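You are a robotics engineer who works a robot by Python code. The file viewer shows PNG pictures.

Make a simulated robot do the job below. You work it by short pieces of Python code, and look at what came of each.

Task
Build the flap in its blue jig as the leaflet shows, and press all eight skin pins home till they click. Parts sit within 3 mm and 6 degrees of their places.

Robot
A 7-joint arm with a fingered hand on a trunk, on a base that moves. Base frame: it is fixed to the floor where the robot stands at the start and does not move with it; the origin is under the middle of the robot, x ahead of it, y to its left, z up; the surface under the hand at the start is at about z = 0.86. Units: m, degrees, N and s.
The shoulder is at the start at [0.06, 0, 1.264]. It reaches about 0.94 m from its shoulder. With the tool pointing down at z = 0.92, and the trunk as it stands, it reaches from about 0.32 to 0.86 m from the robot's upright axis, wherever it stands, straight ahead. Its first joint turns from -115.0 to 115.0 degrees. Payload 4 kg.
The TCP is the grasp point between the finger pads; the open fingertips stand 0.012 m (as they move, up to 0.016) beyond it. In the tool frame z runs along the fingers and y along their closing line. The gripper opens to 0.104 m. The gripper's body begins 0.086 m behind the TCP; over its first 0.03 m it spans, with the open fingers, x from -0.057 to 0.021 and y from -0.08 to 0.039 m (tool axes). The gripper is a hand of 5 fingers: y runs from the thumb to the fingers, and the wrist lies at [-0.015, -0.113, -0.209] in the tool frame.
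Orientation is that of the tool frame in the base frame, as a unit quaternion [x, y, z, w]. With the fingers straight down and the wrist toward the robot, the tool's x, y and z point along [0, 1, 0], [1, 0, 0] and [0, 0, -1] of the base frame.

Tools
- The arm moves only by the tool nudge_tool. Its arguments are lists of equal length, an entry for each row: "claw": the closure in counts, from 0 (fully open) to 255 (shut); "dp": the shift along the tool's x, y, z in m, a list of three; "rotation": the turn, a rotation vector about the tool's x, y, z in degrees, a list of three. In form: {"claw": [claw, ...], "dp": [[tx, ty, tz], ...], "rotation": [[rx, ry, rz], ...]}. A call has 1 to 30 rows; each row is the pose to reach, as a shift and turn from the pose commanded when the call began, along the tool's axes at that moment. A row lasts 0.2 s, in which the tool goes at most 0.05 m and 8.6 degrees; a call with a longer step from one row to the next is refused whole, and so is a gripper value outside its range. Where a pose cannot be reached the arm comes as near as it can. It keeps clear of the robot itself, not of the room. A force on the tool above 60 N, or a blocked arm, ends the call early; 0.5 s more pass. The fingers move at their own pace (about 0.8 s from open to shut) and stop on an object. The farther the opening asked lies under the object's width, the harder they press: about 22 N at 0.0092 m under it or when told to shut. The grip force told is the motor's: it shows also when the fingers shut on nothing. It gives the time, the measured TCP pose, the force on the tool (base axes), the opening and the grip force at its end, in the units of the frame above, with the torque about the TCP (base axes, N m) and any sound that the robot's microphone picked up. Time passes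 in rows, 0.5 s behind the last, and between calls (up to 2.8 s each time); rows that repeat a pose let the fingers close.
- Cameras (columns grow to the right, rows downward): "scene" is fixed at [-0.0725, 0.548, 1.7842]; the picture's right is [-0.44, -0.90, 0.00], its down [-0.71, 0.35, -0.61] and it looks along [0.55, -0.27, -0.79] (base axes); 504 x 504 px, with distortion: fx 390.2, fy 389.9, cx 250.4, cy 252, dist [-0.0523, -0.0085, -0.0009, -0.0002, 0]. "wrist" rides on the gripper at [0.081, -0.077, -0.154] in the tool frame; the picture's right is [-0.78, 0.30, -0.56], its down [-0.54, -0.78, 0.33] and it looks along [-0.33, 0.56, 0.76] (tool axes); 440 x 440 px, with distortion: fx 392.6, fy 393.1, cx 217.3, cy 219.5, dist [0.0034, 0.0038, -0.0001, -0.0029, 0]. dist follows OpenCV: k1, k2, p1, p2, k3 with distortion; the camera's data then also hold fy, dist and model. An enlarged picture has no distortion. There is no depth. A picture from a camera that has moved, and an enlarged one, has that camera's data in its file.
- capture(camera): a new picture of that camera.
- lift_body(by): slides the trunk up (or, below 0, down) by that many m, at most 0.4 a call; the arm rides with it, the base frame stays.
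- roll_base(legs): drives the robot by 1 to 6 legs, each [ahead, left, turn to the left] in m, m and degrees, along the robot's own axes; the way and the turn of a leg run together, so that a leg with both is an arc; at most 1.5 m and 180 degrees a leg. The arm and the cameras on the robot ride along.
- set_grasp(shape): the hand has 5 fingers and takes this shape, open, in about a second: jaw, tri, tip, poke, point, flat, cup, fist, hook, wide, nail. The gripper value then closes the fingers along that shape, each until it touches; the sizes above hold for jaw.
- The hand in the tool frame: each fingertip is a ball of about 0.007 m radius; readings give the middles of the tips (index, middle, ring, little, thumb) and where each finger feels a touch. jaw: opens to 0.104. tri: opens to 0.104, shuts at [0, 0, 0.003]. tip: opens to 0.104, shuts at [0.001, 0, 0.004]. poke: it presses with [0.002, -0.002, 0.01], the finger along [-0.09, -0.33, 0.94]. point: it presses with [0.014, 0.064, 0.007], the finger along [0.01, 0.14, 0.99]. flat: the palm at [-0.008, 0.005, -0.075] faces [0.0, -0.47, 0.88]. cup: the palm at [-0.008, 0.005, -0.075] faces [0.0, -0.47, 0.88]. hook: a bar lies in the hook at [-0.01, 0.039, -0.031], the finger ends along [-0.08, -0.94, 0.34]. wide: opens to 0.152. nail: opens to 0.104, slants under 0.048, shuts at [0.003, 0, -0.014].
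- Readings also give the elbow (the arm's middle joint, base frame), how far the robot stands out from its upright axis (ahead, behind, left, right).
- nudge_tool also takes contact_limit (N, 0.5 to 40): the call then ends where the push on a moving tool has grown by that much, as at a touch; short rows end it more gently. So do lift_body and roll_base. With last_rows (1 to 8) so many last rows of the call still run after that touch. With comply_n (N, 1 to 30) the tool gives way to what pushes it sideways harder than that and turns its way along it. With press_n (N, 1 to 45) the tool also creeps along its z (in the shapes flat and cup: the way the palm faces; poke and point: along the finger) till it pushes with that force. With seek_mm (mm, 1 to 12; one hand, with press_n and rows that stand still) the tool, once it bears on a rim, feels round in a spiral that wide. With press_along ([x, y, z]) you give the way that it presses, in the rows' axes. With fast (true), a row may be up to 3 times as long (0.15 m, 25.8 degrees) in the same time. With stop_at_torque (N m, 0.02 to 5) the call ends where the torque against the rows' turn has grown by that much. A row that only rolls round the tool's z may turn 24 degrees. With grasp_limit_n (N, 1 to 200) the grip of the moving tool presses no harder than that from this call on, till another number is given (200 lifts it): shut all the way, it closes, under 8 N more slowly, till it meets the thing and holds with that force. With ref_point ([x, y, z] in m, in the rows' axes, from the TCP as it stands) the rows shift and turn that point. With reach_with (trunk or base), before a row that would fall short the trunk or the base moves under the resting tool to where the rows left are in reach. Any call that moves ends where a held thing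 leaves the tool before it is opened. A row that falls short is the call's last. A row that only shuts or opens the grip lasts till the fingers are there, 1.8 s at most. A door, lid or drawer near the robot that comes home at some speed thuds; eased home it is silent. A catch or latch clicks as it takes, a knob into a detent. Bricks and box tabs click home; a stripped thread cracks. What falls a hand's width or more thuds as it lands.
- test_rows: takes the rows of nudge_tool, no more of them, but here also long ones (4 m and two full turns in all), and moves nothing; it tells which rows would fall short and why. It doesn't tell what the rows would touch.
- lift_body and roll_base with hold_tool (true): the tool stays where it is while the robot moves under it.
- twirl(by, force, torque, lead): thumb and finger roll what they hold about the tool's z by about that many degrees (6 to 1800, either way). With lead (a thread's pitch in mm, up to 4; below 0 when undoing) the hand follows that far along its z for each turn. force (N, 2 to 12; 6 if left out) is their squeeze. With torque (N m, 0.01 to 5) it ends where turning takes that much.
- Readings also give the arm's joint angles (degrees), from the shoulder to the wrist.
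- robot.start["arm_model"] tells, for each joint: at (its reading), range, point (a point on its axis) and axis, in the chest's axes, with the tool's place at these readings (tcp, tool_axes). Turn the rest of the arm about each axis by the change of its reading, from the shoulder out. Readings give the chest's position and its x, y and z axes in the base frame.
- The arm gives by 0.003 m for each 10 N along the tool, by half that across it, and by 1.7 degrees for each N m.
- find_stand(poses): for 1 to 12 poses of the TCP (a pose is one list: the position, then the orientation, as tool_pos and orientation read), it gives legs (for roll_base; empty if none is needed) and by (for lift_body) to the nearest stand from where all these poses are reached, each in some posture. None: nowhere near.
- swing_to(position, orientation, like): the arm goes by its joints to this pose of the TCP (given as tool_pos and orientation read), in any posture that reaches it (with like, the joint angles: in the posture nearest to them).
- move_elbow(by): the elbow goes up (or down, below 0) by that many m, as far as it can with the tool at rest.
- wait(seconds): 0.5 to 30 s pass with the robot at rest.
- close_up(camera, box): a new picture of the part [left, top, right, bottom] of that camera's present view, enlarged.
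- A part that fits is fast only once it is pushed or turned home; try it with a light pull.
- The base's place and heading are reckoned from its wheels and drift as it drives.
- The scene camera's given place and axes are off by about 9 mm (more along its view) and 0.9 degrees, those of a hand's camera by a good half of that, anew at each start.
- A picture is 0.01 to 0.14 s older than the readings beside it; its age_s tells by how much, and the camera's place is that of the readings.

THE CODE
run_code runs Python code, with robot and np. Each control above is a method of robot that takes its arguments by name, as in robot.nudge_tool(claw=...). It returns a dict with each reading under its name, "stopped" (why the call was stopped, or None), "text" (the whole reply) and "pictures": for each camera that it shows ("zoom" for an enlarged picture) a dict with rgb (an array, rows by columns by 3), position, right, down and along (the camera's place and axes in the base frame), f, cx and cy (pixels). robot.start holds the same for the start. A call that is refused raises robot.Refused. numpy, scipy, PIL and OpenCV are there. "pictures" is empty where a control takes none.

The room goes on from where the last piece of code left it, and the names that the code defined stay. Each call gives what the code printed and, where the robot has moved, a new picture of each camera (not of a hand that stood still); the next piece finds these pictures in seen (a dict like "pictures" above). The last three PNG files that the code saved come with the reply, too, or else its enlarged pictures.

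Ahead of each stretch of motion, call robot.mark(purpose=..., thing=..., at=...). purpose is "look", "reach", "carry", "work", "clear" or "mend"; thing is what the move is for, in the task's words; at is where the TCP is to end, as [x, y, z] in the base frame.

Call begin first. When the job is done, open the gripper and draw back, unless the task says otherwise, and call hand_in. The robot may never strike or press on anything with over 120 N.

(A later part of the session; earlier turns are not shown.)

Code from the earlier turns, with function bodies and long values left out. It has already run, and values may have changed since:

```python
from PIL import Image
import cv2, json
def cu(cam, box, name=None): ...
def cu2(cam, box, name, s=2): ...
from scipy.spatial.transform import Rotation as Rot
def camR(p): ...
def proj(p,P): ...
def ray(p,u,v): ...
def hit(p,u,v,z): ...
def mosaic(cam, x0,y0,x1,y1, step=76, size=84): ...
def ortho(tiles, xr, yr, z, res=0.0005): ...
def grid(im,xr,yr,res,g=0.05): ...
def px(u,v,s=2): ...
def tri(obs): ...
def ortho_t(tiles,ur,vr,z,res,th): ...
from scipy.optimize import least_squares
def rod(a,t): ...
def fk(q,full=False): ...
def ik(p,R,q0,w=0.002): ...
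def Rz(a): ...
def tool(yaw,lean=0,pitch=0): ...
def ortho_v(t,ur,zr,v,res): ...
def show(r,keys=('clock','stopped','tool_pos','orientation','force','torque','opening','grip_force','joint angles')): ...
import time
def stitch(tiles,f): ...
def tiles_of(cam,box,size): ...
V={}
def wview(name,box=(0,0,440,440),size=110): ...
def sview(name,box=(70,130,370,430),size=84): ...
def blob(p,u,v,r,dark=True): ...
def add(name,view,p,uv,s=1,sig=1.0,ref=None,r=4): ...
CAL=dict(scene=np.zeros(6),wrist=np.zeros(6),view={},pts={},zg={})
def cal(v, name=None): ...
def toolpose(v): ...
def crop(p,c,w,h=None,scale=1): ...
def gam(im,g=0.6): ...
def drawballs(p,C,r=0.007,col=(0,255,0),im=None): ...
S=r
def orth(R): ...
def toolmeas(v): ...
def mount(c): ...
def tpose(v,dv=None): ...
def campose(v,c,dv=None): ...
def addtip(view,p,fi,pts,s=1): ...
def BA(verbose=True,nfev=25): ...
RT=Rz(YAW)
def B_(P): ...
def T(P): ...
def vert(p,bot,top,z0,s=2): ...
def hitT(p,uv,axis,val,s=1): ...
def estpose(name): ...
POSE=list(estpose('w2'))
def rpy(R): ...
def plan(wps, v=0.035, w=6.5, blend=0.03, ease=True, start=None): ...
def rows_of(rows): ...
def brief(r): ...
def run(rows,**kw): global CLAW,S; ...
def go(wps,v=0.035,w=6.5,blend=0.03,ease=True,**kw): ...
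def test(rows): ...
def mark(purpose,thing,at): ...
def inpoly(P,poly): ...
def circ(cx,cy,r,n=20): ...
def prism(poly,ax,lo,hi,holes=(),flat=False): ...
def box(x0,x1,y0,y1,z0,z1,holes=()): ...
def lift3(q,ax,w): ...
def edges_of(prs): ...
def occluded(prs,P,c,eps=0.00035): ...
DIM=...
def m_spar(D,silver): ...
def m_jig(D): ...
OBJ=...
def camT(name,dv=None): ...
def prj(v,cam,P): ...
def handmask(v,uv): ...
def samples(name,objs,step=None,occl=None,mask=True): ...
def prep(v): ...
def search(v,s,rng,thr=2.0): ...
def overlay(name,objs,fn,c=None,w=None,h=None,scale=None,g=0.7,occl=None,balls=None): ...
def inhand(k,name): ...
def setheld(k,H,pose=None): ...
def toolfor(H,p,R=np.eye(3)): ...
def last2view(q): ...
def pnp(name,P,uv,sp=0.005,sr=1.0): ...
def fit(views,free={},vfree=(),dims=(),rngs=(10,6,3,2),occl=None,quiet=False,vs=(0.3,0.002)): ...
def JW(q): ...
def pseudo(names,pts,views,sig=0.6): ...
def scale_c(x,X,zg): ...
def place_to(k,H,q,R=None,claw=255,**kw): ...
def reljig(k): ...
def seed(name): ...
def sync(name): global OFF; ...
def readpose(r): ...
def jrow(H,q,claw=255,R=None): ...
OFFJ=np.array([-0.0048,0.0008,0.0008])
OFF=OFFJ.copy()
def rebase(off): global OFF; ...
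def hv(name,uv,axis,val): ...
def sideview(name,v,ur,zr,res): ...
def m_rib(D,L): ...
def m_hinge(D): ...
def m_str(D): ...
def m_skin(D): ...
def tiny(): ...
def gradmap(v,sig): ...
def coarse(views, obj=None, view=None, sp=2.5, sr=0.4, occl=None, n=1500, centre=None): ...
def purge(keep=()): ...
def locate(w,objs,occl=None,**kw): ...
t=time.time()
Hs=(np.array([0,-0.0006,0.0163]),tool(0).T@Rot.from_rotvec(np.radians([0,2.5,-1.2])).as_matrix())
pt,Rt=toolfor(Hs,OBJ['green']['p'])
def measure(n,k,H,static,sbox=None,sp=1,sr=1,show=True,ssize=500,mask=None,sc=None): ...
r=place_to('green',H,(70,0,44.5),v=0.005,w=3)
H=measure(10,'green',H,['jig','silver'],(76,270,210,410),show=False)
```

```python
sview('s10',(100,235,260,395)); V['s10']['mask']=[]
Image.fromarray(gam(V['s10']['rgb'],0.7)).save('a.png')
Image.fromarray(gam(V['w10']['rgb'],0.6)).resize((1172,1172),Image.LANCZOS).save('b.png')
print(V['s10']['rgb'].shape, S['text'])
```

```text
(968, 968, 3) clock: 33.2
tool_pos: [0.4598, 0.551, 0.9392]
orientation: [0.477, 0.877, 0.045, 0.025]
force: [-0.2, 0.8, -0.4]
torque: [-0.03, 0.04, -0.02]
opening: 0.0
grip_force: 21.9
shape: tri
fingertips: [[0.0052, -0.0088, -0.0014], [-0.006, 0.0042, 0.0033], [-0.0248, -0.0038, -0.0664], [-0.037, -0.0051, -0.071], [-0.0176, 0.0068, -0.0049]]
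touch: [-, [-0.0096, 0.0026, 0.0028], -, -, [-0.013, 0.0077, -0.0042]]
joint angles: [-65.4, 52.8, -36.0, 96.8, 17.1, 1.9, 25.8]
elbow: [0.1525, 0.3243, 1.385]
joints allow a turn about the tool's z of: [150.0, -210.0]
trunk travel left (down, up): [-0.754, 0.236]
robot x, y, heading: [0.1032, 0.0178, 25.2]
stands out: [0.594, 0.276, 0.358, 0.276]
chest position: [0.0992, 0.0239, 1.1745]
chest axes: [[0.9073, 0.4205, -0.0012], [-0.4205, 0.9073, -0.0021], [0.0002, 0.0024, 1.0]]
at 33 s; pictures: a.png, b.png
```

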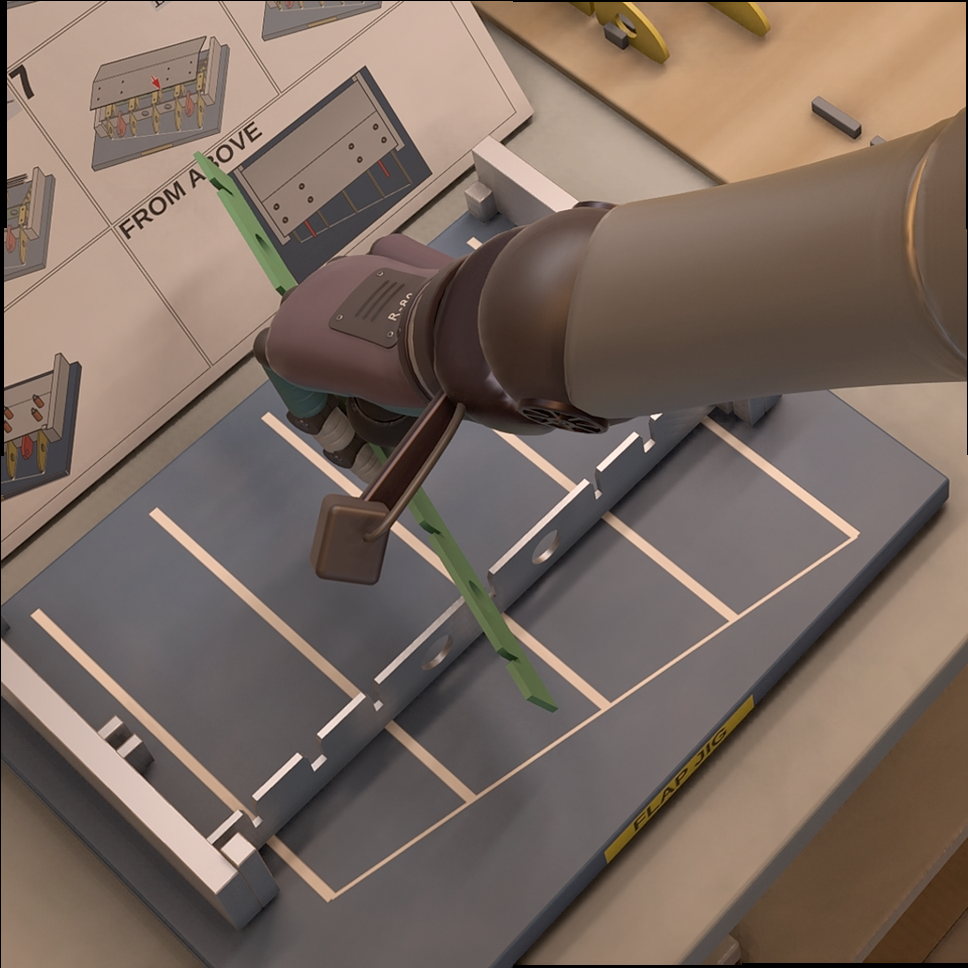

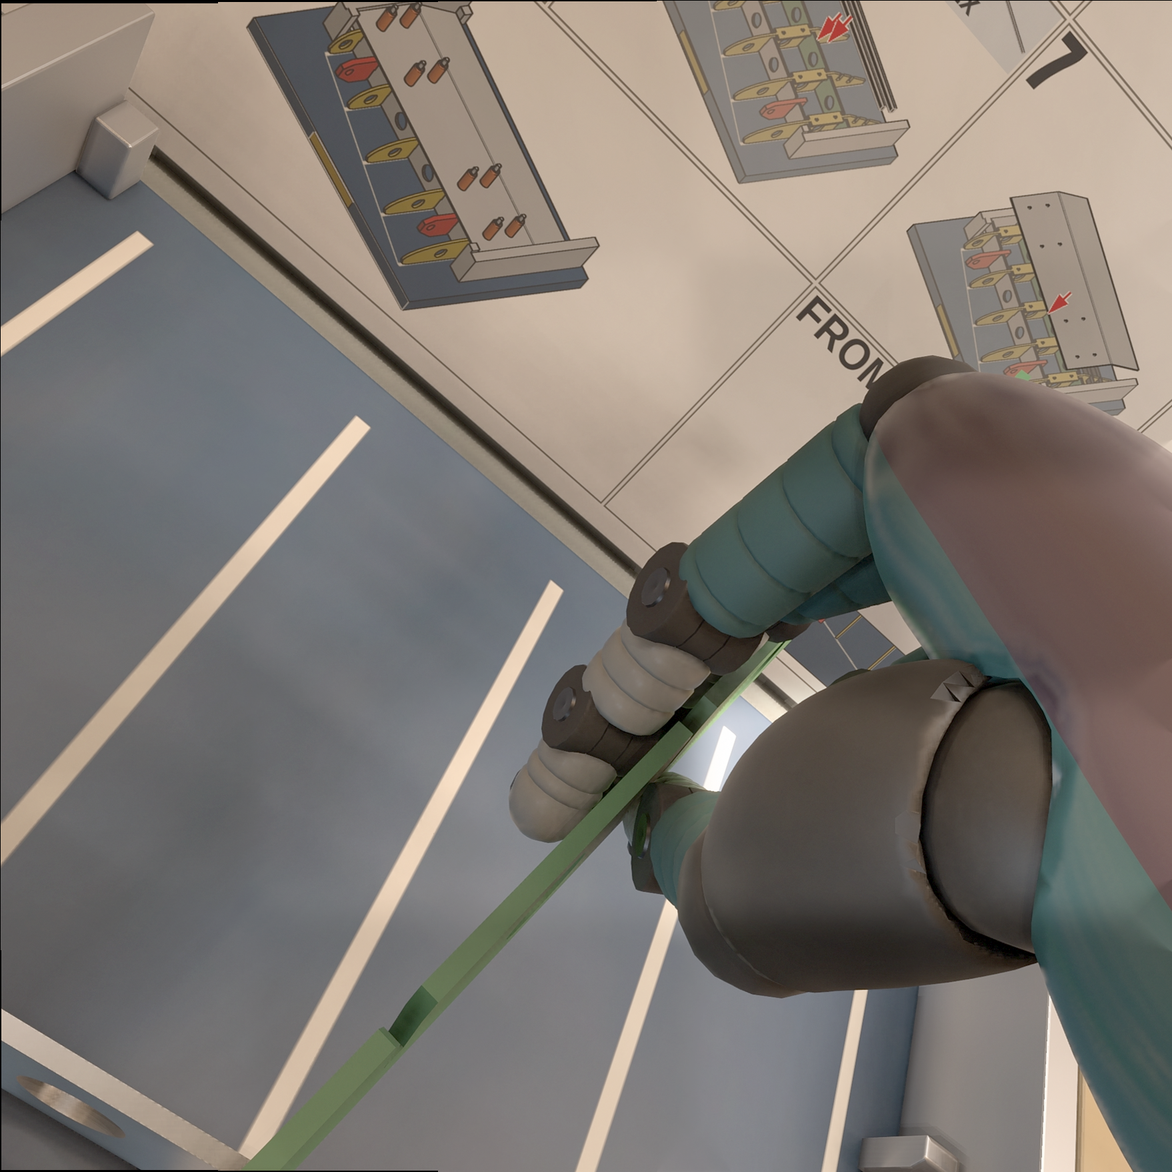

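```python
def objpnp(k,obs,p0,R_):
    def f(x):
        R=Rot.from_rotvec(x[:3]).as_matrix()@R_; return np.concatenate([prj(V[w],camT(w),(R@(np.array(P,float)/1000)+p0+x[3:])[None])[0][0]-uv for w,P,uv in obs])
    s=least_squares(f,np.zeros(6),x_scale=0.001); OBJ[k]['R']=Rot.from_rotvec(s.x[:3]).as_matrix()@R_; OBJ[k]['p']=p0+s.x[3:]; return s.fun.round(1)
Hh=35.6
obs=[('s10',(0,150,Hh),(555,710)),('s10',(0,-150,Hh),(199,152)),('s10',(1.5,150,0),(529,703)),
     ('w10',(1.5,68.6,Hh),np.array((385,1030))*1.5),('w10',(-1.5,68.6,Hh),np.array((400,1045))*1.5),('w10',(1.5,61.4,Hh),np.array((424,988))*1.5),('w10',(-1.5,61.4,Hh),np.array((438,1003))*1.5),
     ('w10',(1.5,3.6,Hh),np.array((681,722))*1.5),('w10',(-1.5,3.6,Hh),np.array((693,735))*1.5)]
print(objpnp('green',obs,np.array([0.65,0.29,0.925]),Rz(100)@Rot.from_euler('y',30,degrees=True).as_matrix()))
V['w10']['mask']=[[(1758,660),(1480,540),(1370,520),(1000,800),(800,1050),(750,1230),(840,1270),(1180,940),(1200,1000),(960,1230),(940,1330),(1150,1510),(1560,1460),(1640,1758),(1758,1758)]]
V['s10']['mask']=[[(250,340),(280,295),(380,230),(968,100),(968,390),(600,440),(460,420),(400,520),(380,590),(305,580),(320,490)]]
fit({'w10':['green'],'s10':['green']},free={'green':(1.5,3)},rngs=(8,5,3,2))
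o=OBJ['green']; print(o['R']); print([ (o['p']+o['R']@np.array(q)/1000) for q in [(0,150,0),(0,150,Hh),(0,-150,0),(0,-150,Hh),(0,70,0)]])
Hc=inhand('green','w10'); print(Hc)
Image.fromarray(np.hstack([overlay('w10',['green'],None,(879,1100),1300,1300,0.5),overlay('s10',['green'],None,(400,430),650,650,1)])).save('a.png')
pl=dict(cu('scene',[0,160,190,350]),cam='scene'); pl=cal(pl)
A=hitT(pl,(497,254),2,0.862); B=hitT(pl,(197,497),2,0.862); C=hitT(pl,(371,27),1,A[1]); print('leaflet',A,B,C)
```

```text
[-26.1  -4.8  -8.9 -17.   10.3  15.9   1.5  -0.2   2.2   3.1   1.8   0.5   3.5   3.   -6.   -0.7  -4.9  -0.2]
w10/green 97/329 0.72  s10/green 241/410 0.46
green p [665.12 289.35 924.02] rot [-15.33  -2.6   73.95] sd [0.27 0.18 0.39] [0.26 0.19 0.09]
[[ 0.2802 -0.9424 -0.1824]
 [ 0.9529  0.2502  0.1712]
 [-0.1157 -0.2218  0.9682]]
[array([0.5238, 0.3269, 0.8907]), array([0.5173, 0.333 , 0.9252]), array([0.8065, 0.2518, 0.9573]), array([0.8   , 0.2579, 0.9918]), array([0.5992, 0.3069, 0.9085])]
(array([-0.0148,  0.0144,  0.0169]), array([[ 0.9094,  0.3674,  0.195 ],
       [ 0.3846, -0.9213, -0.0577],
       [ 0.1584,  0.1274, -0.9791]]))
leaflet [0.7696 0.0958 0.862 ] [0.7779 0.5103 0.862 ] [0.9113 0.0958 1.134 ]
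at 33 s; pictures: a.png
```

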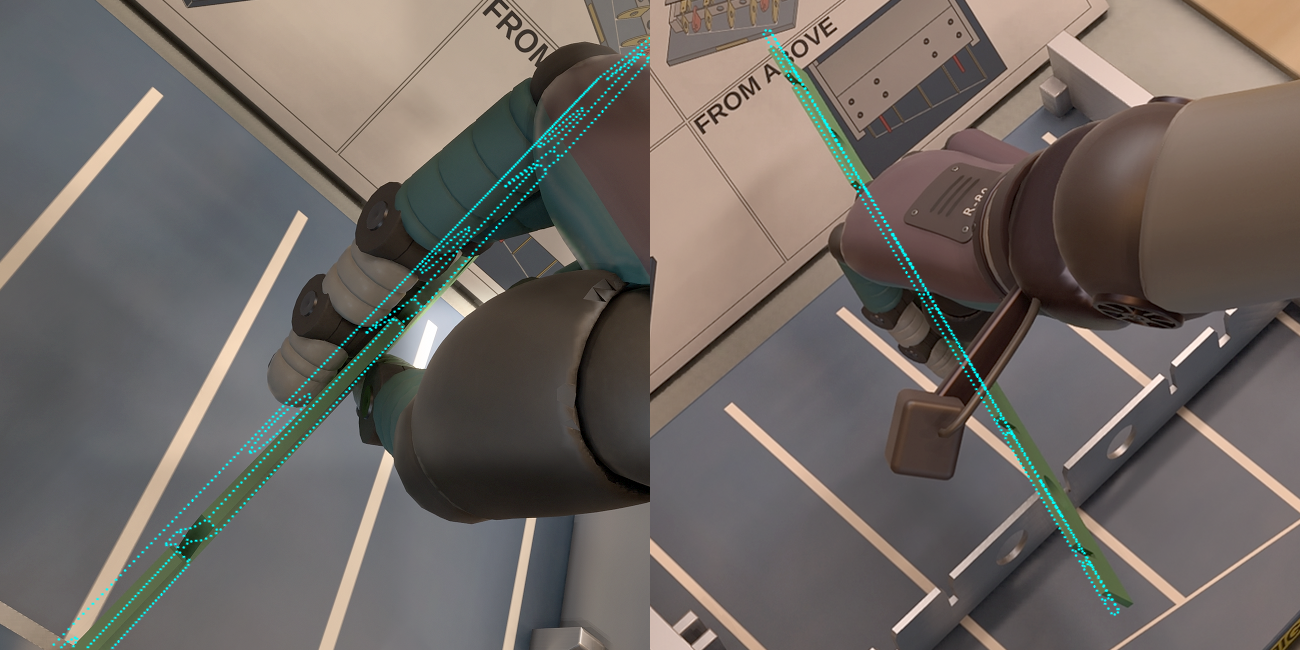

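```python
a=gam(crop(V['s10'],(490,620),220,220,3)['rgb'],0.6); b=gam(crop(V['s10'],(240,220),220,220,3)['rgb'],0.6)
Image.fromarray(np.hstack([a,b])).save('a.png')
```

```text
at 33 s; pictures: a.png
```

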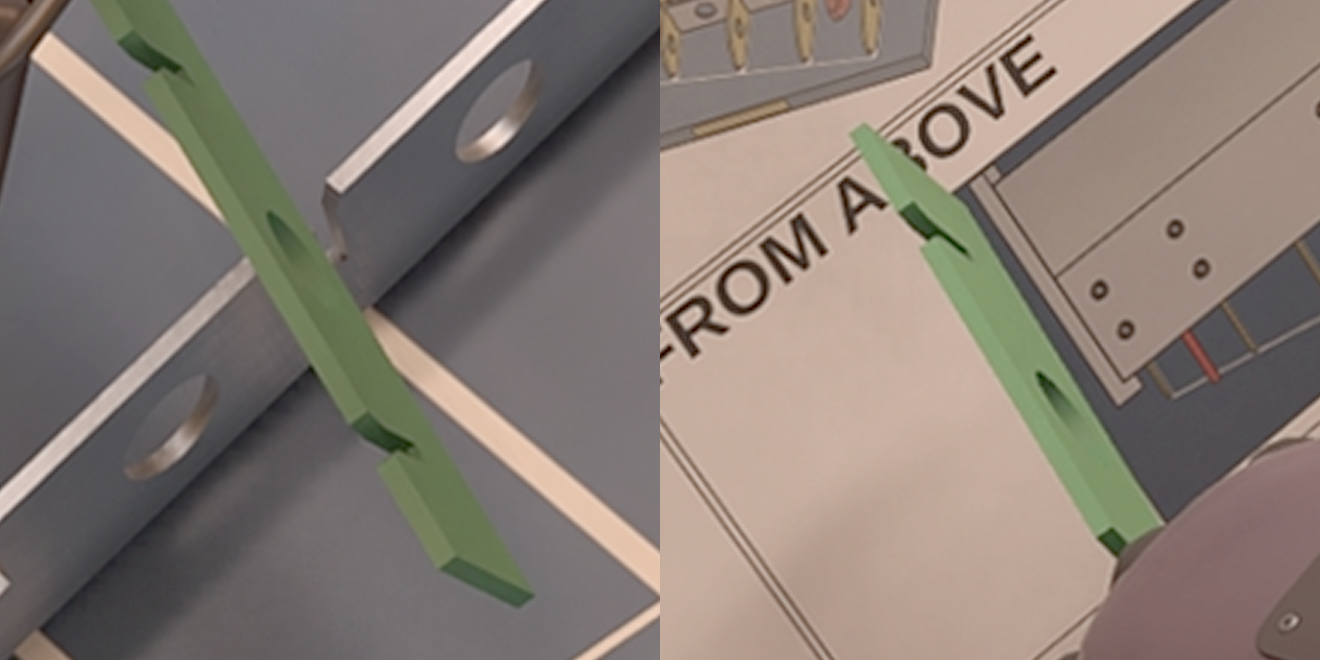

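```python
A_=lambda q:np.array(q)/3+[380,510]; B2=lambda q:(np.array(q)-[660,0])/3+[130,110]
obs=[('s10',(1.5,150,Hh),A_((439,571))),('s10',(-1.5,150,Hh),A_((456,558))),('s10',(-1.5,150,0),A_((534,597))),('s10',(-1.5,-150,Hh),B2((866,123))),('s10',(-1.5,126.4,Hh),A_((369,414))),('s10',(-1.5,-133.6,Hh),B2((916,200)))]+obs[3:]
print(objpnp('green',obs,np.array([0.65,0.29,0.925]),Rz(80)@Rot.from_euler('y',30,degrees=True).as_matrix()))
fit({'w10':['green'],'s10':['green']},free={'green':(1.5,3)},rngs=(8,5,3,2))
o=OBJ['green']; print(o['R']); print([ (o['p']+o['R']@np.array(q)/1000) for q in [(0,150,0),(0,150,Hh),(0,-150,0),(0,-150,Hh),(0,80,0)]])
Hc=inhand('green','w10'); print(Hc)
print('tips in spar',[(Hc[1].T@(np.array(t)-Hc[0])*1000).round(1) for t in S['fingertips']])
Image.fromarray(np.hstack([overlay('w10',['green'],None,(879,1100),1300,1300,0.5),overlay('s10',['green'],None,(400,430),650,650,1)])).save('a.png')
```

```text
[-5.8  5.9 -5.4  5.7 -0.5 -0.1  0.7 -7.5 -5.   4.9  0.  -5.8  0.6  1.4  3.6  4.7  2.3 -0.2  6.3  2.  -8.8 -2.2 -5.3 -3.7]
w10/green 155/408 0.79  s10/green 191/440 0.81
green p [658.08 284.83 928.09] rot [-19.32  11.13  71.73] sd [0.33 0.19 0.36] [0.18 0.31 0.08]
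[[ 0.306  -0.9512 -0.0393]
 [ 0.8946  0.2731  0.3538]
 [-0.3258 -0.1434  0.9345]]
[array([0.5154, 0.3258, 0.9066]), array([0.514 , 0.3384, 0.9399]), array([0.8008, 0.2439, 0.9496]), array([0.7994, 0.2565, 0.9829]), array([0.582 , 0.3067, 0.9166])]
(array([-0.0183,  0.0073,  0.0121]), array([[ 0.8478,  0.3914,  0.3578],
       [ 0.3807, -0.9189,  0.1031],
       [ 0.3691,  0.0489, -0.9281]]))
tips in spar [array([ 8.9, 23.3, 19.3]), array([ 6.1,  7.2, 12.2]), array([-38.6,   3.8,  69.4]), array([-51.2,   0. ,  69.1]), array([-5.8, -0.1, 16. ])]
at 33 s; pictures: a.png
```

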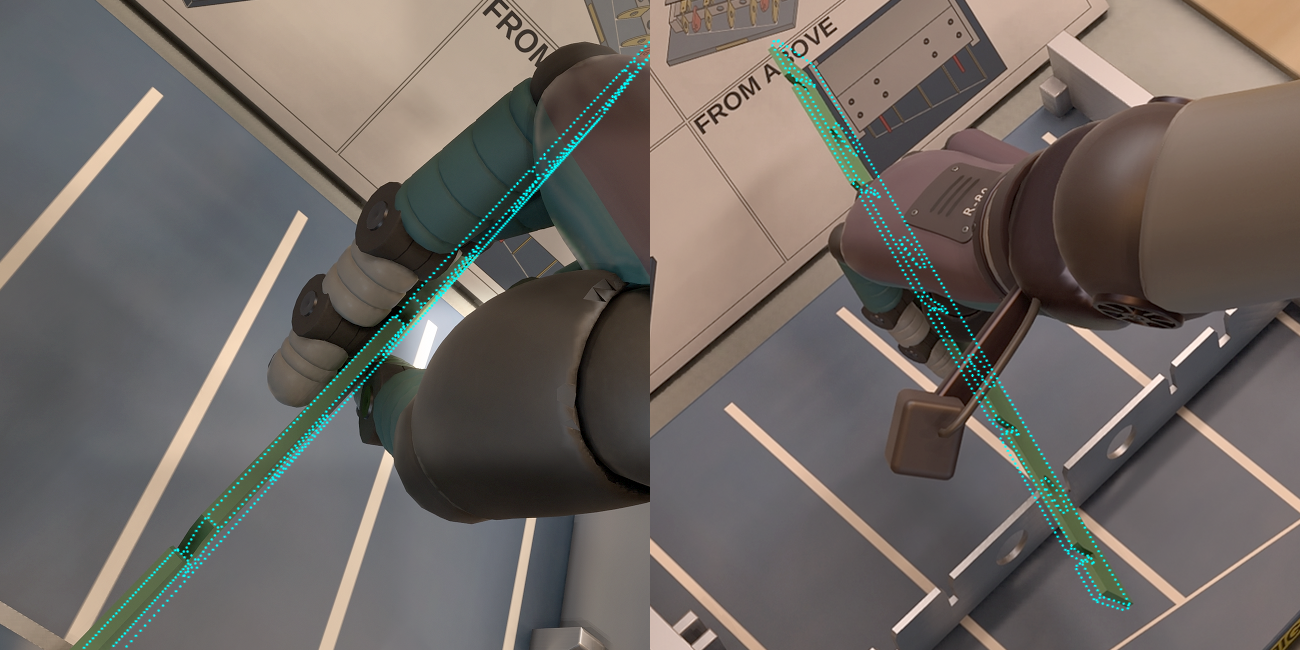

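```python
r=robot.capture(camera='wrist'); print(r['text'])
m=V['w10']['mask']; wview('w11'); V['w11']['mask']=m; CAL['view']['w11']=CAL['view']['w10'].copy()
print(np.abs(V['w11']['rgb'].astype(float)-V['w10']['rgb']).mean(), V['w11']['position'],V['w10']['position'])
Image.fromarray(gam(V['w11']['rgb'],0.6)).resize((1172,1172),Image.LANCZOS).save('b.png')
print(objpnp('green',obs[:6],np.array([0.65,0.29,0.925]),Rz(80)@Rot.from_euler('y',30,degrees=True).as_matrix()),OBJ['green']['p'],OBJ['green']['R'])
```

```text
taken
4.056945449622215 [0.3378 0.5707 1.0842] [0.3378 0.5707 1.0842]
[-0.2  0.1  0.3 -0.1  0.   0.   0.2 -0.4 -0.  -0.  -0.2  0.5] [0.659  0.2858 0.9249] [[ 0.2836 -0.9578 -0.0462]
 [ 0.9183  0.2574  0.3007]
 [-0.2761 -0.1277  0.9526]]
at 33 s; pictures: b.png
```

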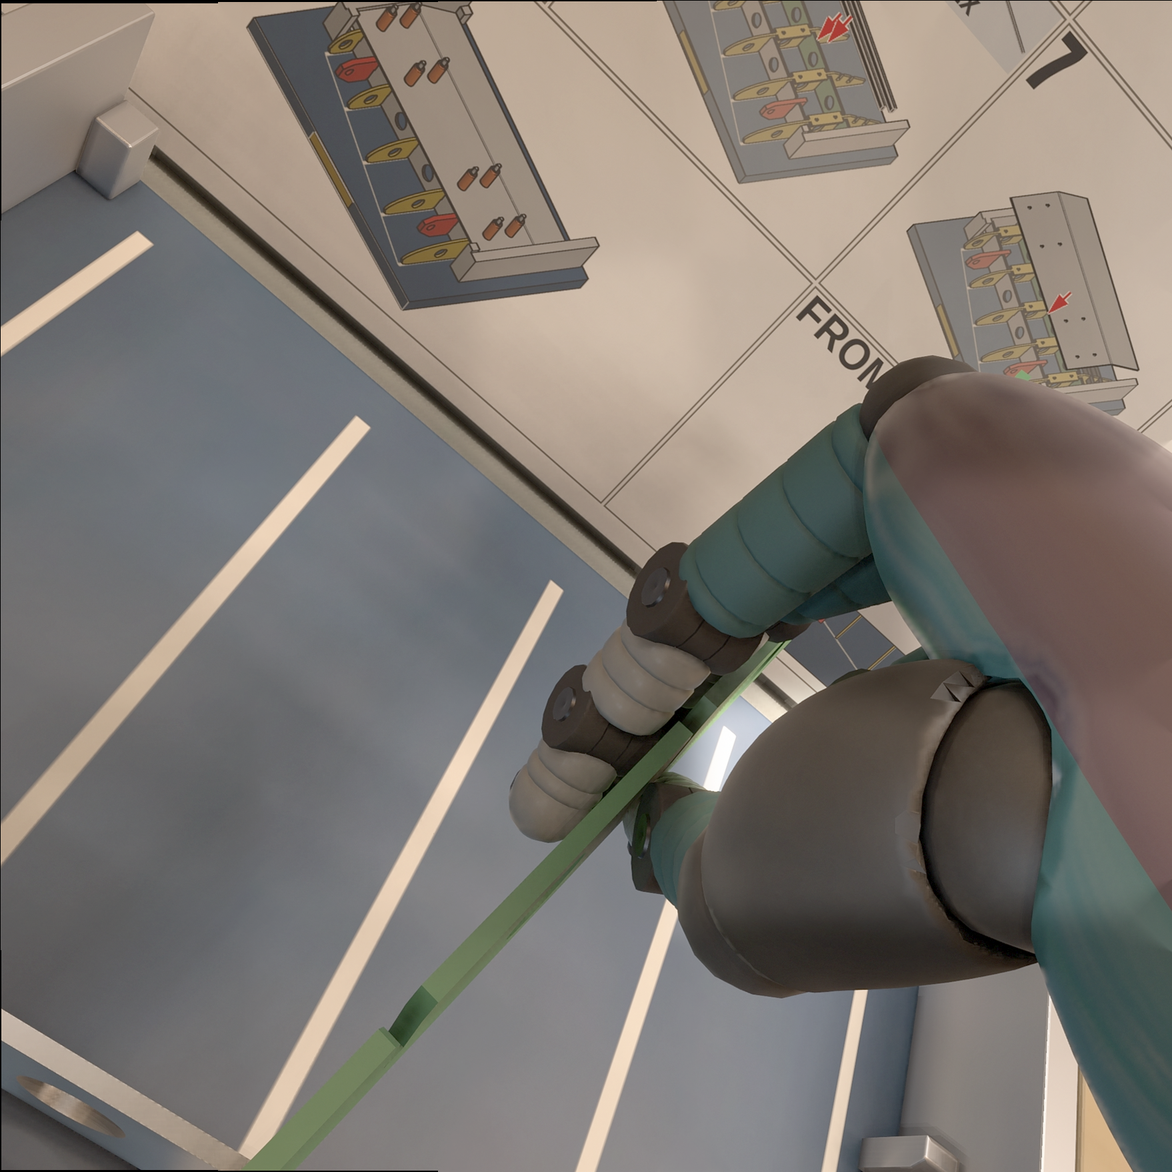

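```python
print(cu('scene',[100,235,184,319])['age_s'],cu('wrist',[0,0,110,110])['age_s'])
mark('mend','green rear spar',POSE[0])
r=robot.wait(seconds=0.5); S=r; brief(r)
wview('w11'); V['w11']['mask']=m; CAL['view']['w11']=CAL['view']['w10'].copy(); seed('w11')
sview('s11',(100,235,260,395)); V['s11']['mask']=V['s10']['mask']
Image.fromarray(np.hstack([cv2.resize(gam(V['w11']['rgb'],0.6),(750,750),interpolation=cv2.INTER_AREA),cv2.resize(gam(V['s11']['rgb'],0.7),(750,750),interpolation=cv2.INTER_AREA)])).save('a.png')
```

```text
0.077 0.083
t 33.7 | stopped: None | read-est mm [ 0.3 -0.8 -0. ] deg [0.08 0.09 0.08] | at [0.6473 0.3019 0.9394] | F [-0.2  0.2  0. ] M [0.   0.03 0.  ] | open 0.0 grip 22.4
    mean force: [0.06, 0.06, -0.87] | fingertips: [[0.0046, -0.0097, -0.0026], [-0.0081, 0.0053, 0.0041], [-0.0248, -0.0038, -0.0664], [-0.037, -0.0051, -0.071], [-0.019, 0.0066, -0.0059]] | touch: [-, [-0.0124, 0.0034, 0.0035], -, -, [-0.0137, 0.0084, -0.0042]] | joint angles: [-65.3, 52.8, -35.9, 96.9, 17.0, 1.8, 25.7]
at 34 s; pictures: scene, wrist, a.png
```

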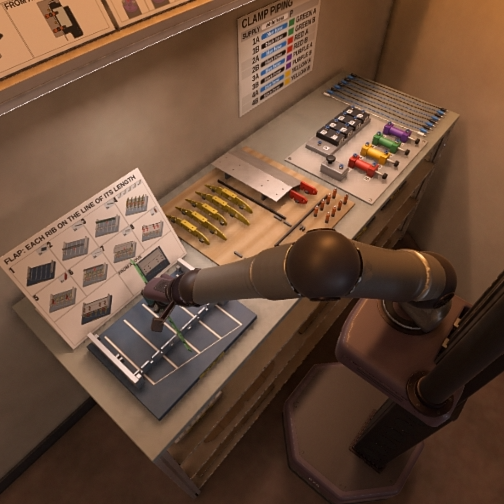

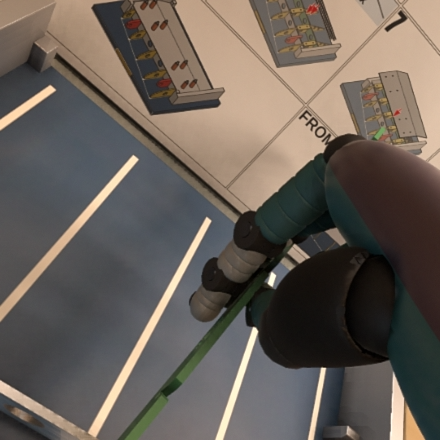

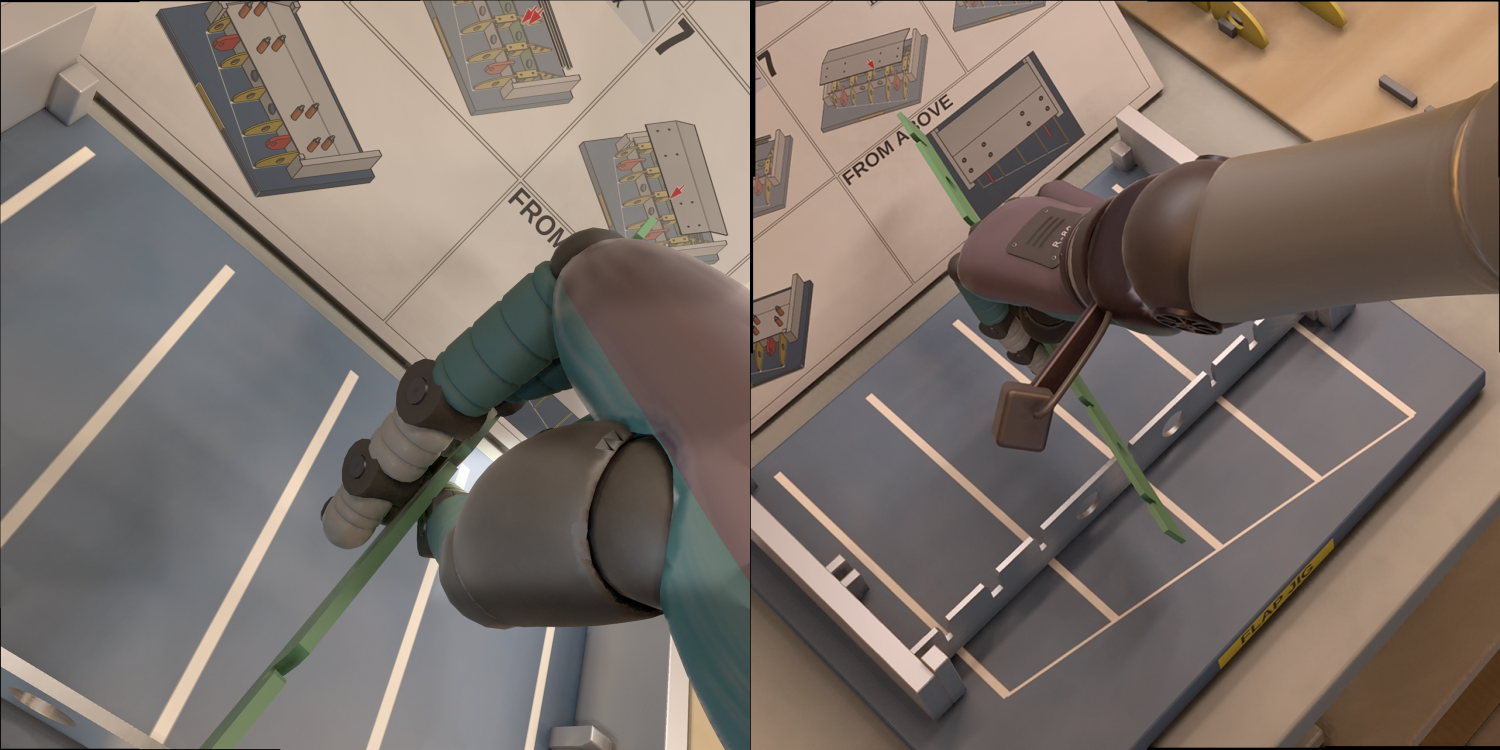

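```python
fit({'w11':['jig','silver']},vfree=['w11'],rngs=(6,3,2),occl=['green'])
print(coarse({'s11':['green']},obj='green',sp=1.5,sr=1.5)); fit({'s11':['green']},free={'green':(1.5,2)},rngs=(5,3,2))
V['w11']['mask']=[[(1758,660),(1480,540),(1370,520),(1000,800),(800,1050),(730,1230),(830,1290),(1180,940),(1200,1000),(990,1180),(960,1300),(1150,1490),(1560,1460),(1640,1758),(1758,1758)]]
print(coarse({'w11':['green'],'s11':['green']},obj='green',sp=1.5,sr=1))
fit({'w11':['green'],'s11':['green']},free={'green':(1.5,2)},rngs=(6,4,3,2))
o=OBJ['green']; print(o['R']); print([ (o['p']+o['R']@np.array(q)/1000) for q in [(0,150,0),(0,150,Hh),(0,-150,0),(0,-150,Hh),(0,80,0)]])
Hc=inhand('green','w11'); print(Hc)
print('tips in spar',[(Hc[1].T@(np.array(t)-Hc[0])*1000).round(1) for t in S['fingertips']])
Image.fromarray(np.hstack([overlay('w11',['green'],None,(879,1100),1300,1300,0.5),overlay('s11',['green'],None,(400,430),650,650,1)])).save('a.png')
```

```text
w11/jig 943/1044 0.43  w11/silver 139/140 0.23
w11 corr [-4.3  0.9  0.4] [ 0.07 -0.05 -0.03] sd [0.03 0.04 0.07]
0.84
s11/green 385/409 0.10
green p [661.33 283.99 926.94] rot [-15.99   7.35  74.49] sd [0.76 0.37 1.2 ] [0.21 0.28 0.06]
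0.82
w11/green 333/366 0.38  s11/green 389/412 0.17
green p [658.55 285.19 931.29] rot [-15.66   7.78  74.5 ] sd [0.17 0.12 0.27] [0.08 0.15 0.04]
[[ 0.2651 -0.9627 -0.054 ]
 [ 0.9308  0.2409  0.275 ]
 [-0.2517 -0.1231  0.9599]]
[array([0.5141, 0.3213, 0.9128]), array([0.5122, 0.3311, 0.947 ]), array([0.803 , 0.2491, 0.9498]), array([0.801 , 0.2588, 0.9839]), array([0.5815, 0.3045, 0.9214])]
(array([-0.0171,  0.0081,  0.0088]), array([[ 0.8888,  0.3609,  0.2824],
       [ 0.3526, -0.9322,  0.0815],
       [ 0.2926,  0.0271, -0.9558]]))
tips in spar [array([ 9.7, 24.1, 15.5]), array([5.6, 5.7, 6.8]), array([-33. ,   6.3,  68.7]), array([-45.7,   2.9,  69.5]), array([-6.5,  0.3, 13.3])]
at 34 s; pictures: a.png
```

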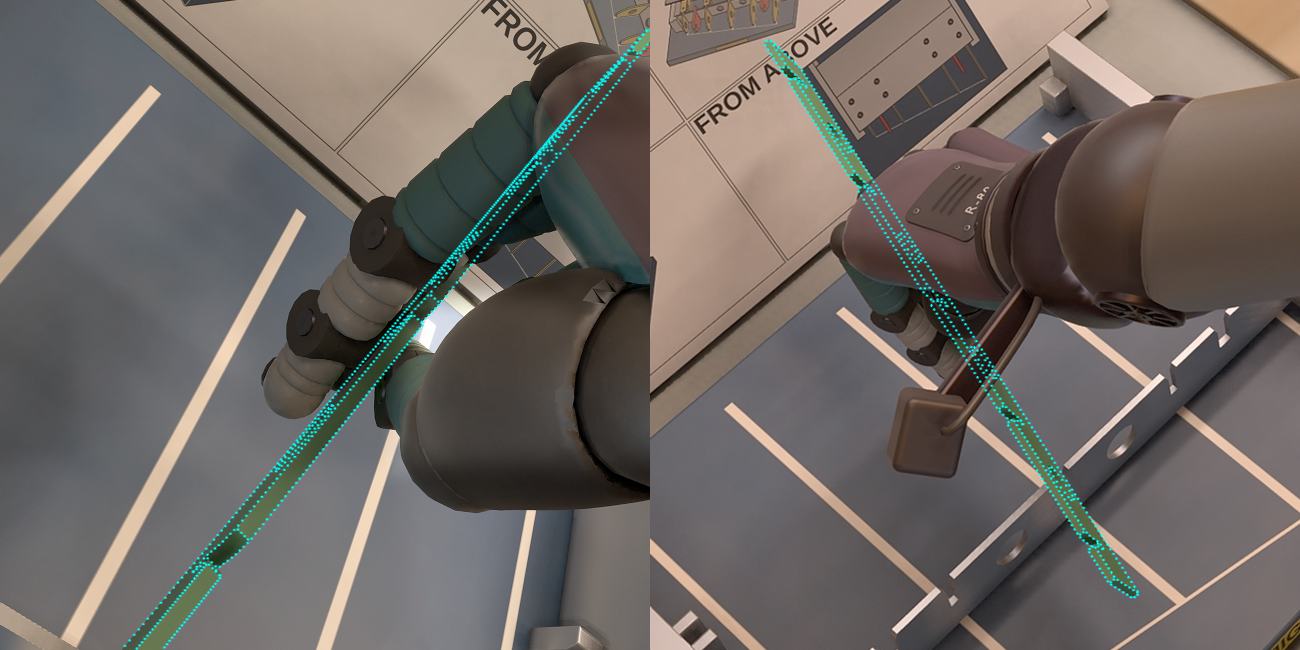

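```python
sync('w11'); H=Hc
o=OBJ['green']
w1=toolfor(H,[0.652,0.289,0.942],Rz(62)@Rot.from_euler('y',6,degrees=True).as_matrix())
w2=toolfor(H,[0.648,0.298,0.943],Rz(25))
w3=toolfor(H,JW((70,0,52)),OBJ['jig']['R'])
rows=plan([w1+(255,),w2+(255,),w3+(255,)],v=0.02,w=7.8,blend=0.0)
print(len(rows)); test(rows)
for p,R,c in rows:
    q=[p+R@(H[0]+H[1]@np.array(e)/1000) for e in [(0,150,0),(0,80,0),(0,-150,0)]]; print(np.round(q,3).ravel())
```

```text
12
every row is in reach
fingertips at the last pose, as now bent (base frame): [[0.458, 0.579, 0.947], [0.462, 0.56, 0.939], [0.427, 0.544, 1.001], [0.418, 0.536, 1.002], [0.454, 0.551, 0.945]]
[0.515 0.33  0.919 0.581 0.309 0.926 0.8   0.242 0.949]
[0.517 0.346 0.931 0.581 0.319 0.934 0.792 0.228 0.945]
[0.521 0.363 0.942 0.582 0.328 0.942 0.783 0.216 0.942]
[0.531 0.38  0.941 0.587 0.338 0.942 0.771 0.201 0.943]
[0.543 0.397 0.941 0.593 0.348 0.942 0.758 0.188 0.944]
[0.556 0.411 0.942 0.6   0.357 0.942 0.743 0.177 0.944]
[0.571 0.425 0.942 0.607 0.365 0.943 0.726 0.168 0.944]
[0.588 0.436 0.942 0.616 0.371 0.942 0.708 0.161 0.942]
[0.606 0.444 0.939 0.626 0.376 0.939 0.689 0.155 0.939]
[0.625 0.449 0.936 0.636 0.38  0.936 0.67  0.153 0.936]
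[0.641 0.452 0.933 0.644 0.382 0.933 0.655 0.152 0.933]
[0.648 0.453 0.932 0.648 0.383 0.932 0.648 0.153 0.932]
at 34 s; pictures: scene, wrist
```

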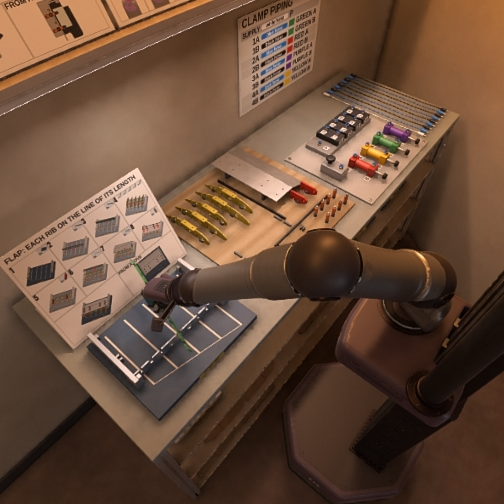

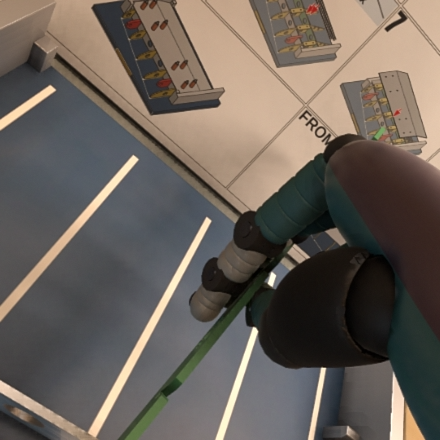

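```python
mark('mend','green rear spar',toolfor(H,JW((70,0,3)))[0])
r=run(rows)
wview('w12'); V['w12']['mask']=V['w11']['mask']; seed('w12'); sview('s12',(76,240,270,420)); V['s12']['mask']=[]; setheld('green',H)
Image.fromarray(np.hstack([overlay('w12',['green','jig','silver'],None,(879,879),1750,1750,0.4),overlay('s12',['green'],None,(0.64,0.30,0.92),1000,1000,0.7)])).save('a.png')
```

```text
t 36.5 | stopped: None | read-est mm [0.2 0.  2.5] deg [-0.34 -0.09  0.44] | at [0.6575 0.3164 0.9446] | F [-0.2 -0.6 -0.8] M [-0.04 -0.    0.  ] | open 0.0 grip 21.9
    fingertips: [[0.0046, -0.0097, -0.0026], [-0.0081, 0.0053, 0.0041], [-0.0248, -0.0038, -0.0664], [-0.037, -0.0051, -0.071], [-0.019, 0.0066, -0.0059]] | touch: [-, [-0.0118, 0.0028, 0.003], -, -, [-0.0138, 0.0077, -0.0039]] | joint angles: [-81.0, 84.5, -74.4, 67.6, 33.7, 64.0, 104.1] | joints allow a turn about the tool's z of: [80.0, -360.0]
at 37 s; pictures: scene, wrist, a.png
```

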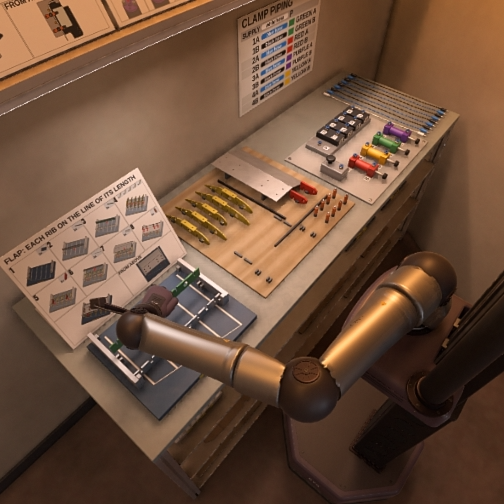

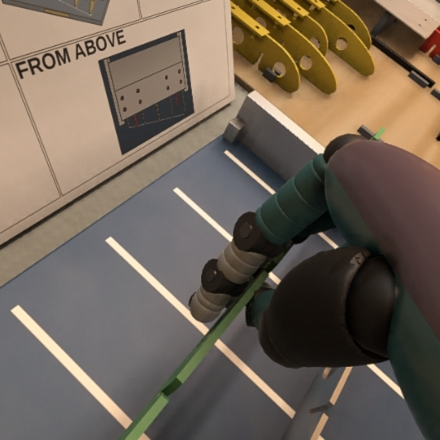

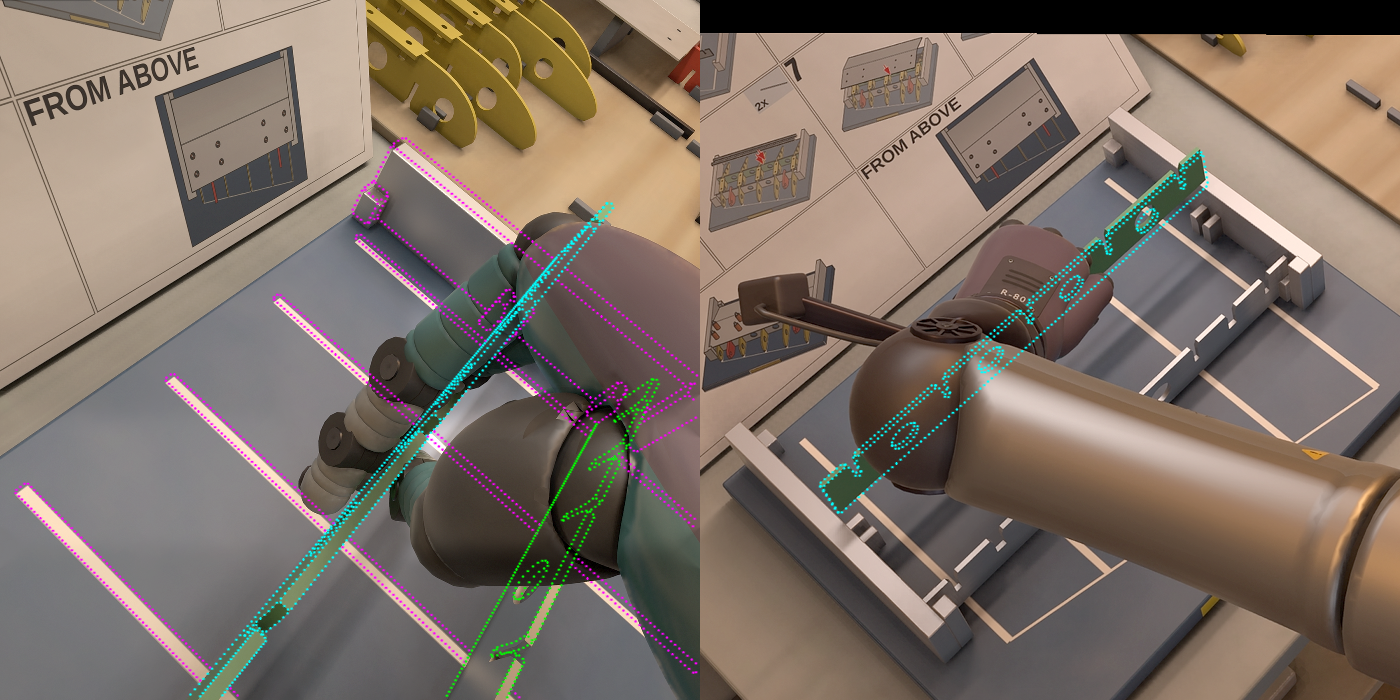

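```python
locate('w12',['jig','silver'],occl=['green'],sp=1.5); setheld('green',H,estpose('w12'))
overlay('s12',['green'],None,(0.64,0.30,0.92),1000,1000,0.7)
SM=[(850,380),(900,340),(990,225),(1090,240),(1115,300),(1060,360),(1400,470),(1400,700),(940,495),(880,485),(860,450)]
V['s12']['mask']=[[last2view((x-700,y)) for x,y in SM]]
print(coarse({'w12':['green'],'s12':['green']},obj='green',sp=0.8,sr=0.5))
fit({'w12':['green','jig','silver'],'s12':['green']},free={'green':(1,1)},vfree=['w12'],rngs=(4,3,2)); reljig('green')
H2=inhand('green','w12'); print((H2[0]-H[0])*1000,rpy(H2[1]@H[1].T)); H=H2; sync('w12'); print(OFF)
Image.fromarray(np.hstack([overlay('s12',['green','jig'],None,(0.647,0.44,0.92),200,200,3),overlay('s12',['green','jig'],None,(0.647,0.17,0.92),200,200,3)])).save('a.png')
```

```text
w12/jig 605/647 0.23  w12/silver 79/140 0.34
w12 corr [-4.2  0.5 -0.1] [-0.02  0.13 -0.06] sd [0.17 0.12 0.23]
 score 0.95 tool vs plan mm [ 0.66 -0.17  1.18] deg [-0.45  0.07  0.31]
0.91
w12/green 353/367 0.28  w12/jig 621/647 0.35  w12/silver 86/140 0.41  s12/green 346/350 0.34
green p [648.59 302.62 933.96] rot [-0.54  0.24  0.35] sd [0.12 0.13 0.25] [0.1  0.1  0.05]
w12 corr [-4.   0.5  0.2] [ 0.08  0.13 -0.07] sd [0.12 0.1  0.16]
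green rel jig [70.91 -0.34 53.87] [-0.6  -0.01  0.35]
[ 0.1101  0.1018 -0.2484] [-0.2361 -0.0078 -0.1237]
[-0.004   0.0005  0.0002]
at 37 s; pictures: a.png
```

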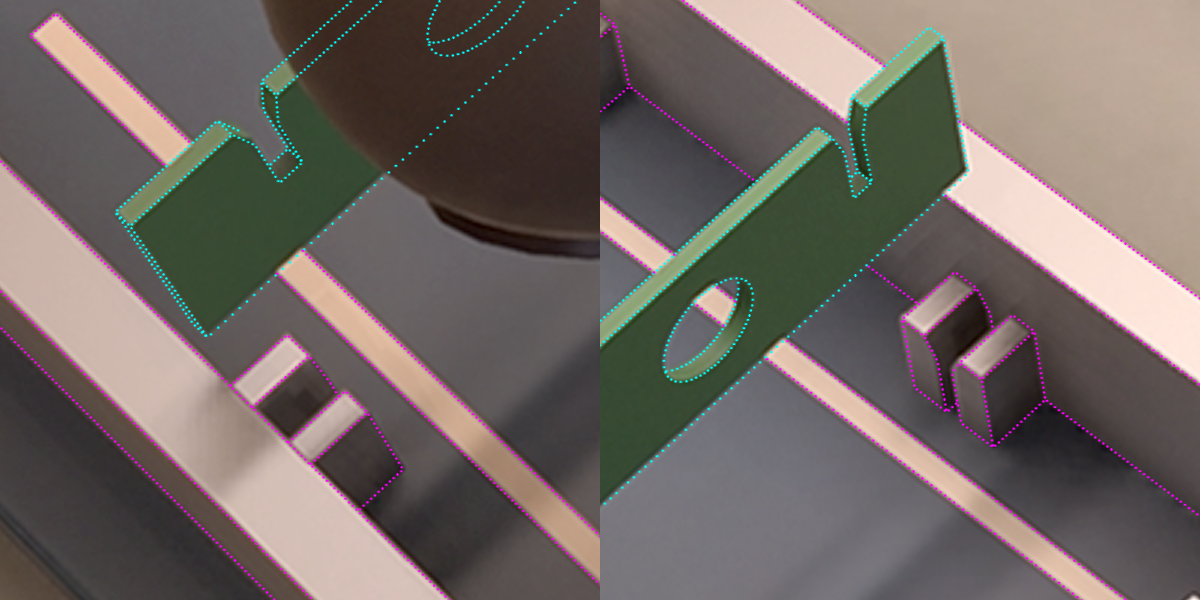

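```python
rows=[jrow(H,(70,0.1,z)) for z in [50,46,43,39,34,29,24,19,14,9,5,2.5]]
r=run(rows,contact_limit=4)
wview('w13'); V['w13']['mask']=V['w11']['mask']; seed('w13'); sview('s13',(76,240,270,420)); setheld('green',H)
V['s13']['mask']=[np.array(V['s12']['mask'][0])+[10,45]]
locate('w13',['jig','silver'],occl=['green'],sp=1.5); setheld('green',H,estpose('w13'))
print(coarse({'w13':['green'],'s13':['green']},obj='green',sp=0.8,sr=0.5,occl=['jig']))
fit({'w13':['green','jig','silver'],'s13':['green']},free={'green':(1,1)},vfree=['w13'],rngs=(4,3,2),occl=['jig']); reljig('green'); sync('w13'); H=inhand('green','w13')
Image.fromarray(np.hstack([overlay('s13',['green'],None,(0.647,0.44,0.90),200,200,3,occl=['jig']),overlay('s13',['green'],None,(0.647,0.17,0.90),200,200,3,occl=['jig'])])).save('a.png')
```

```text
t 39.0 | stopped: stopped in row 10: the force on the tool changed by as much as was asked; the commanded pose now lies on the row's line, as far along as the tool got | read-est mm [0. 0. 0.] deg [0. 0. 0.] | at [0.6575 0.3159 0.9131] | F [1.8 1.  1. ] M [ 0.1  -0.02 -0.03] | open 0.0 grip 21.8
    fingertips: [[0.0046, -0.0097, -0.0026], [-0.0077, 0.004, 0.0038], [-0.0248, -0.0038, -0.0664], [-0.037, -0.0051, -0.071], [-0.019, 0.0066, -0.0059]] | touch: [-, [-0.012, 0.0026, 0.0028], -, -, [-0.0148, 0.0082, -0.0043]] | joint angles: [-80.4, 87.0, -72.3, 66.7, 34.7, 62.2, 106.8] | joints allow a turn about the tool's z of: [80.0, -360.0] | stopped in row 10: the force on the tool changed by as much as was asked; the commanded pose now lies on the row's line, as far along as the tool got
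w13/jig 614/701 0.34  w13/silver 82/130 0.23
w13 corr [-4.2  1.4  0.7] [-0.03  0.12 -0.06] sd [0.11 0.1  0.18]
 score 0.92 tool vs plan mm [-0.37  1.79 -0.07] deg [-0.02  0.14 -0.1 ]
0.5
w13/green 233/356 0.34  w13/jig 613/699 0.37  w13/silver 84/130 0.29  s13/green 104/308 0.68
green p [647.01 304.72 899.76] rot [0.99 0.46 0.51] sd [0.11 0.27 0.53] [0.3  0.12 0.07]
w13 corr [-4.1  1.5  0.8] [-0.01  0.11 -0.06] sd [0.1  0.1  0.17]
green rel jig [69.48  1.72 19.66] [0.93 0.21 0.52]
at 39 s; pictures: scene, wrist, a.png
```

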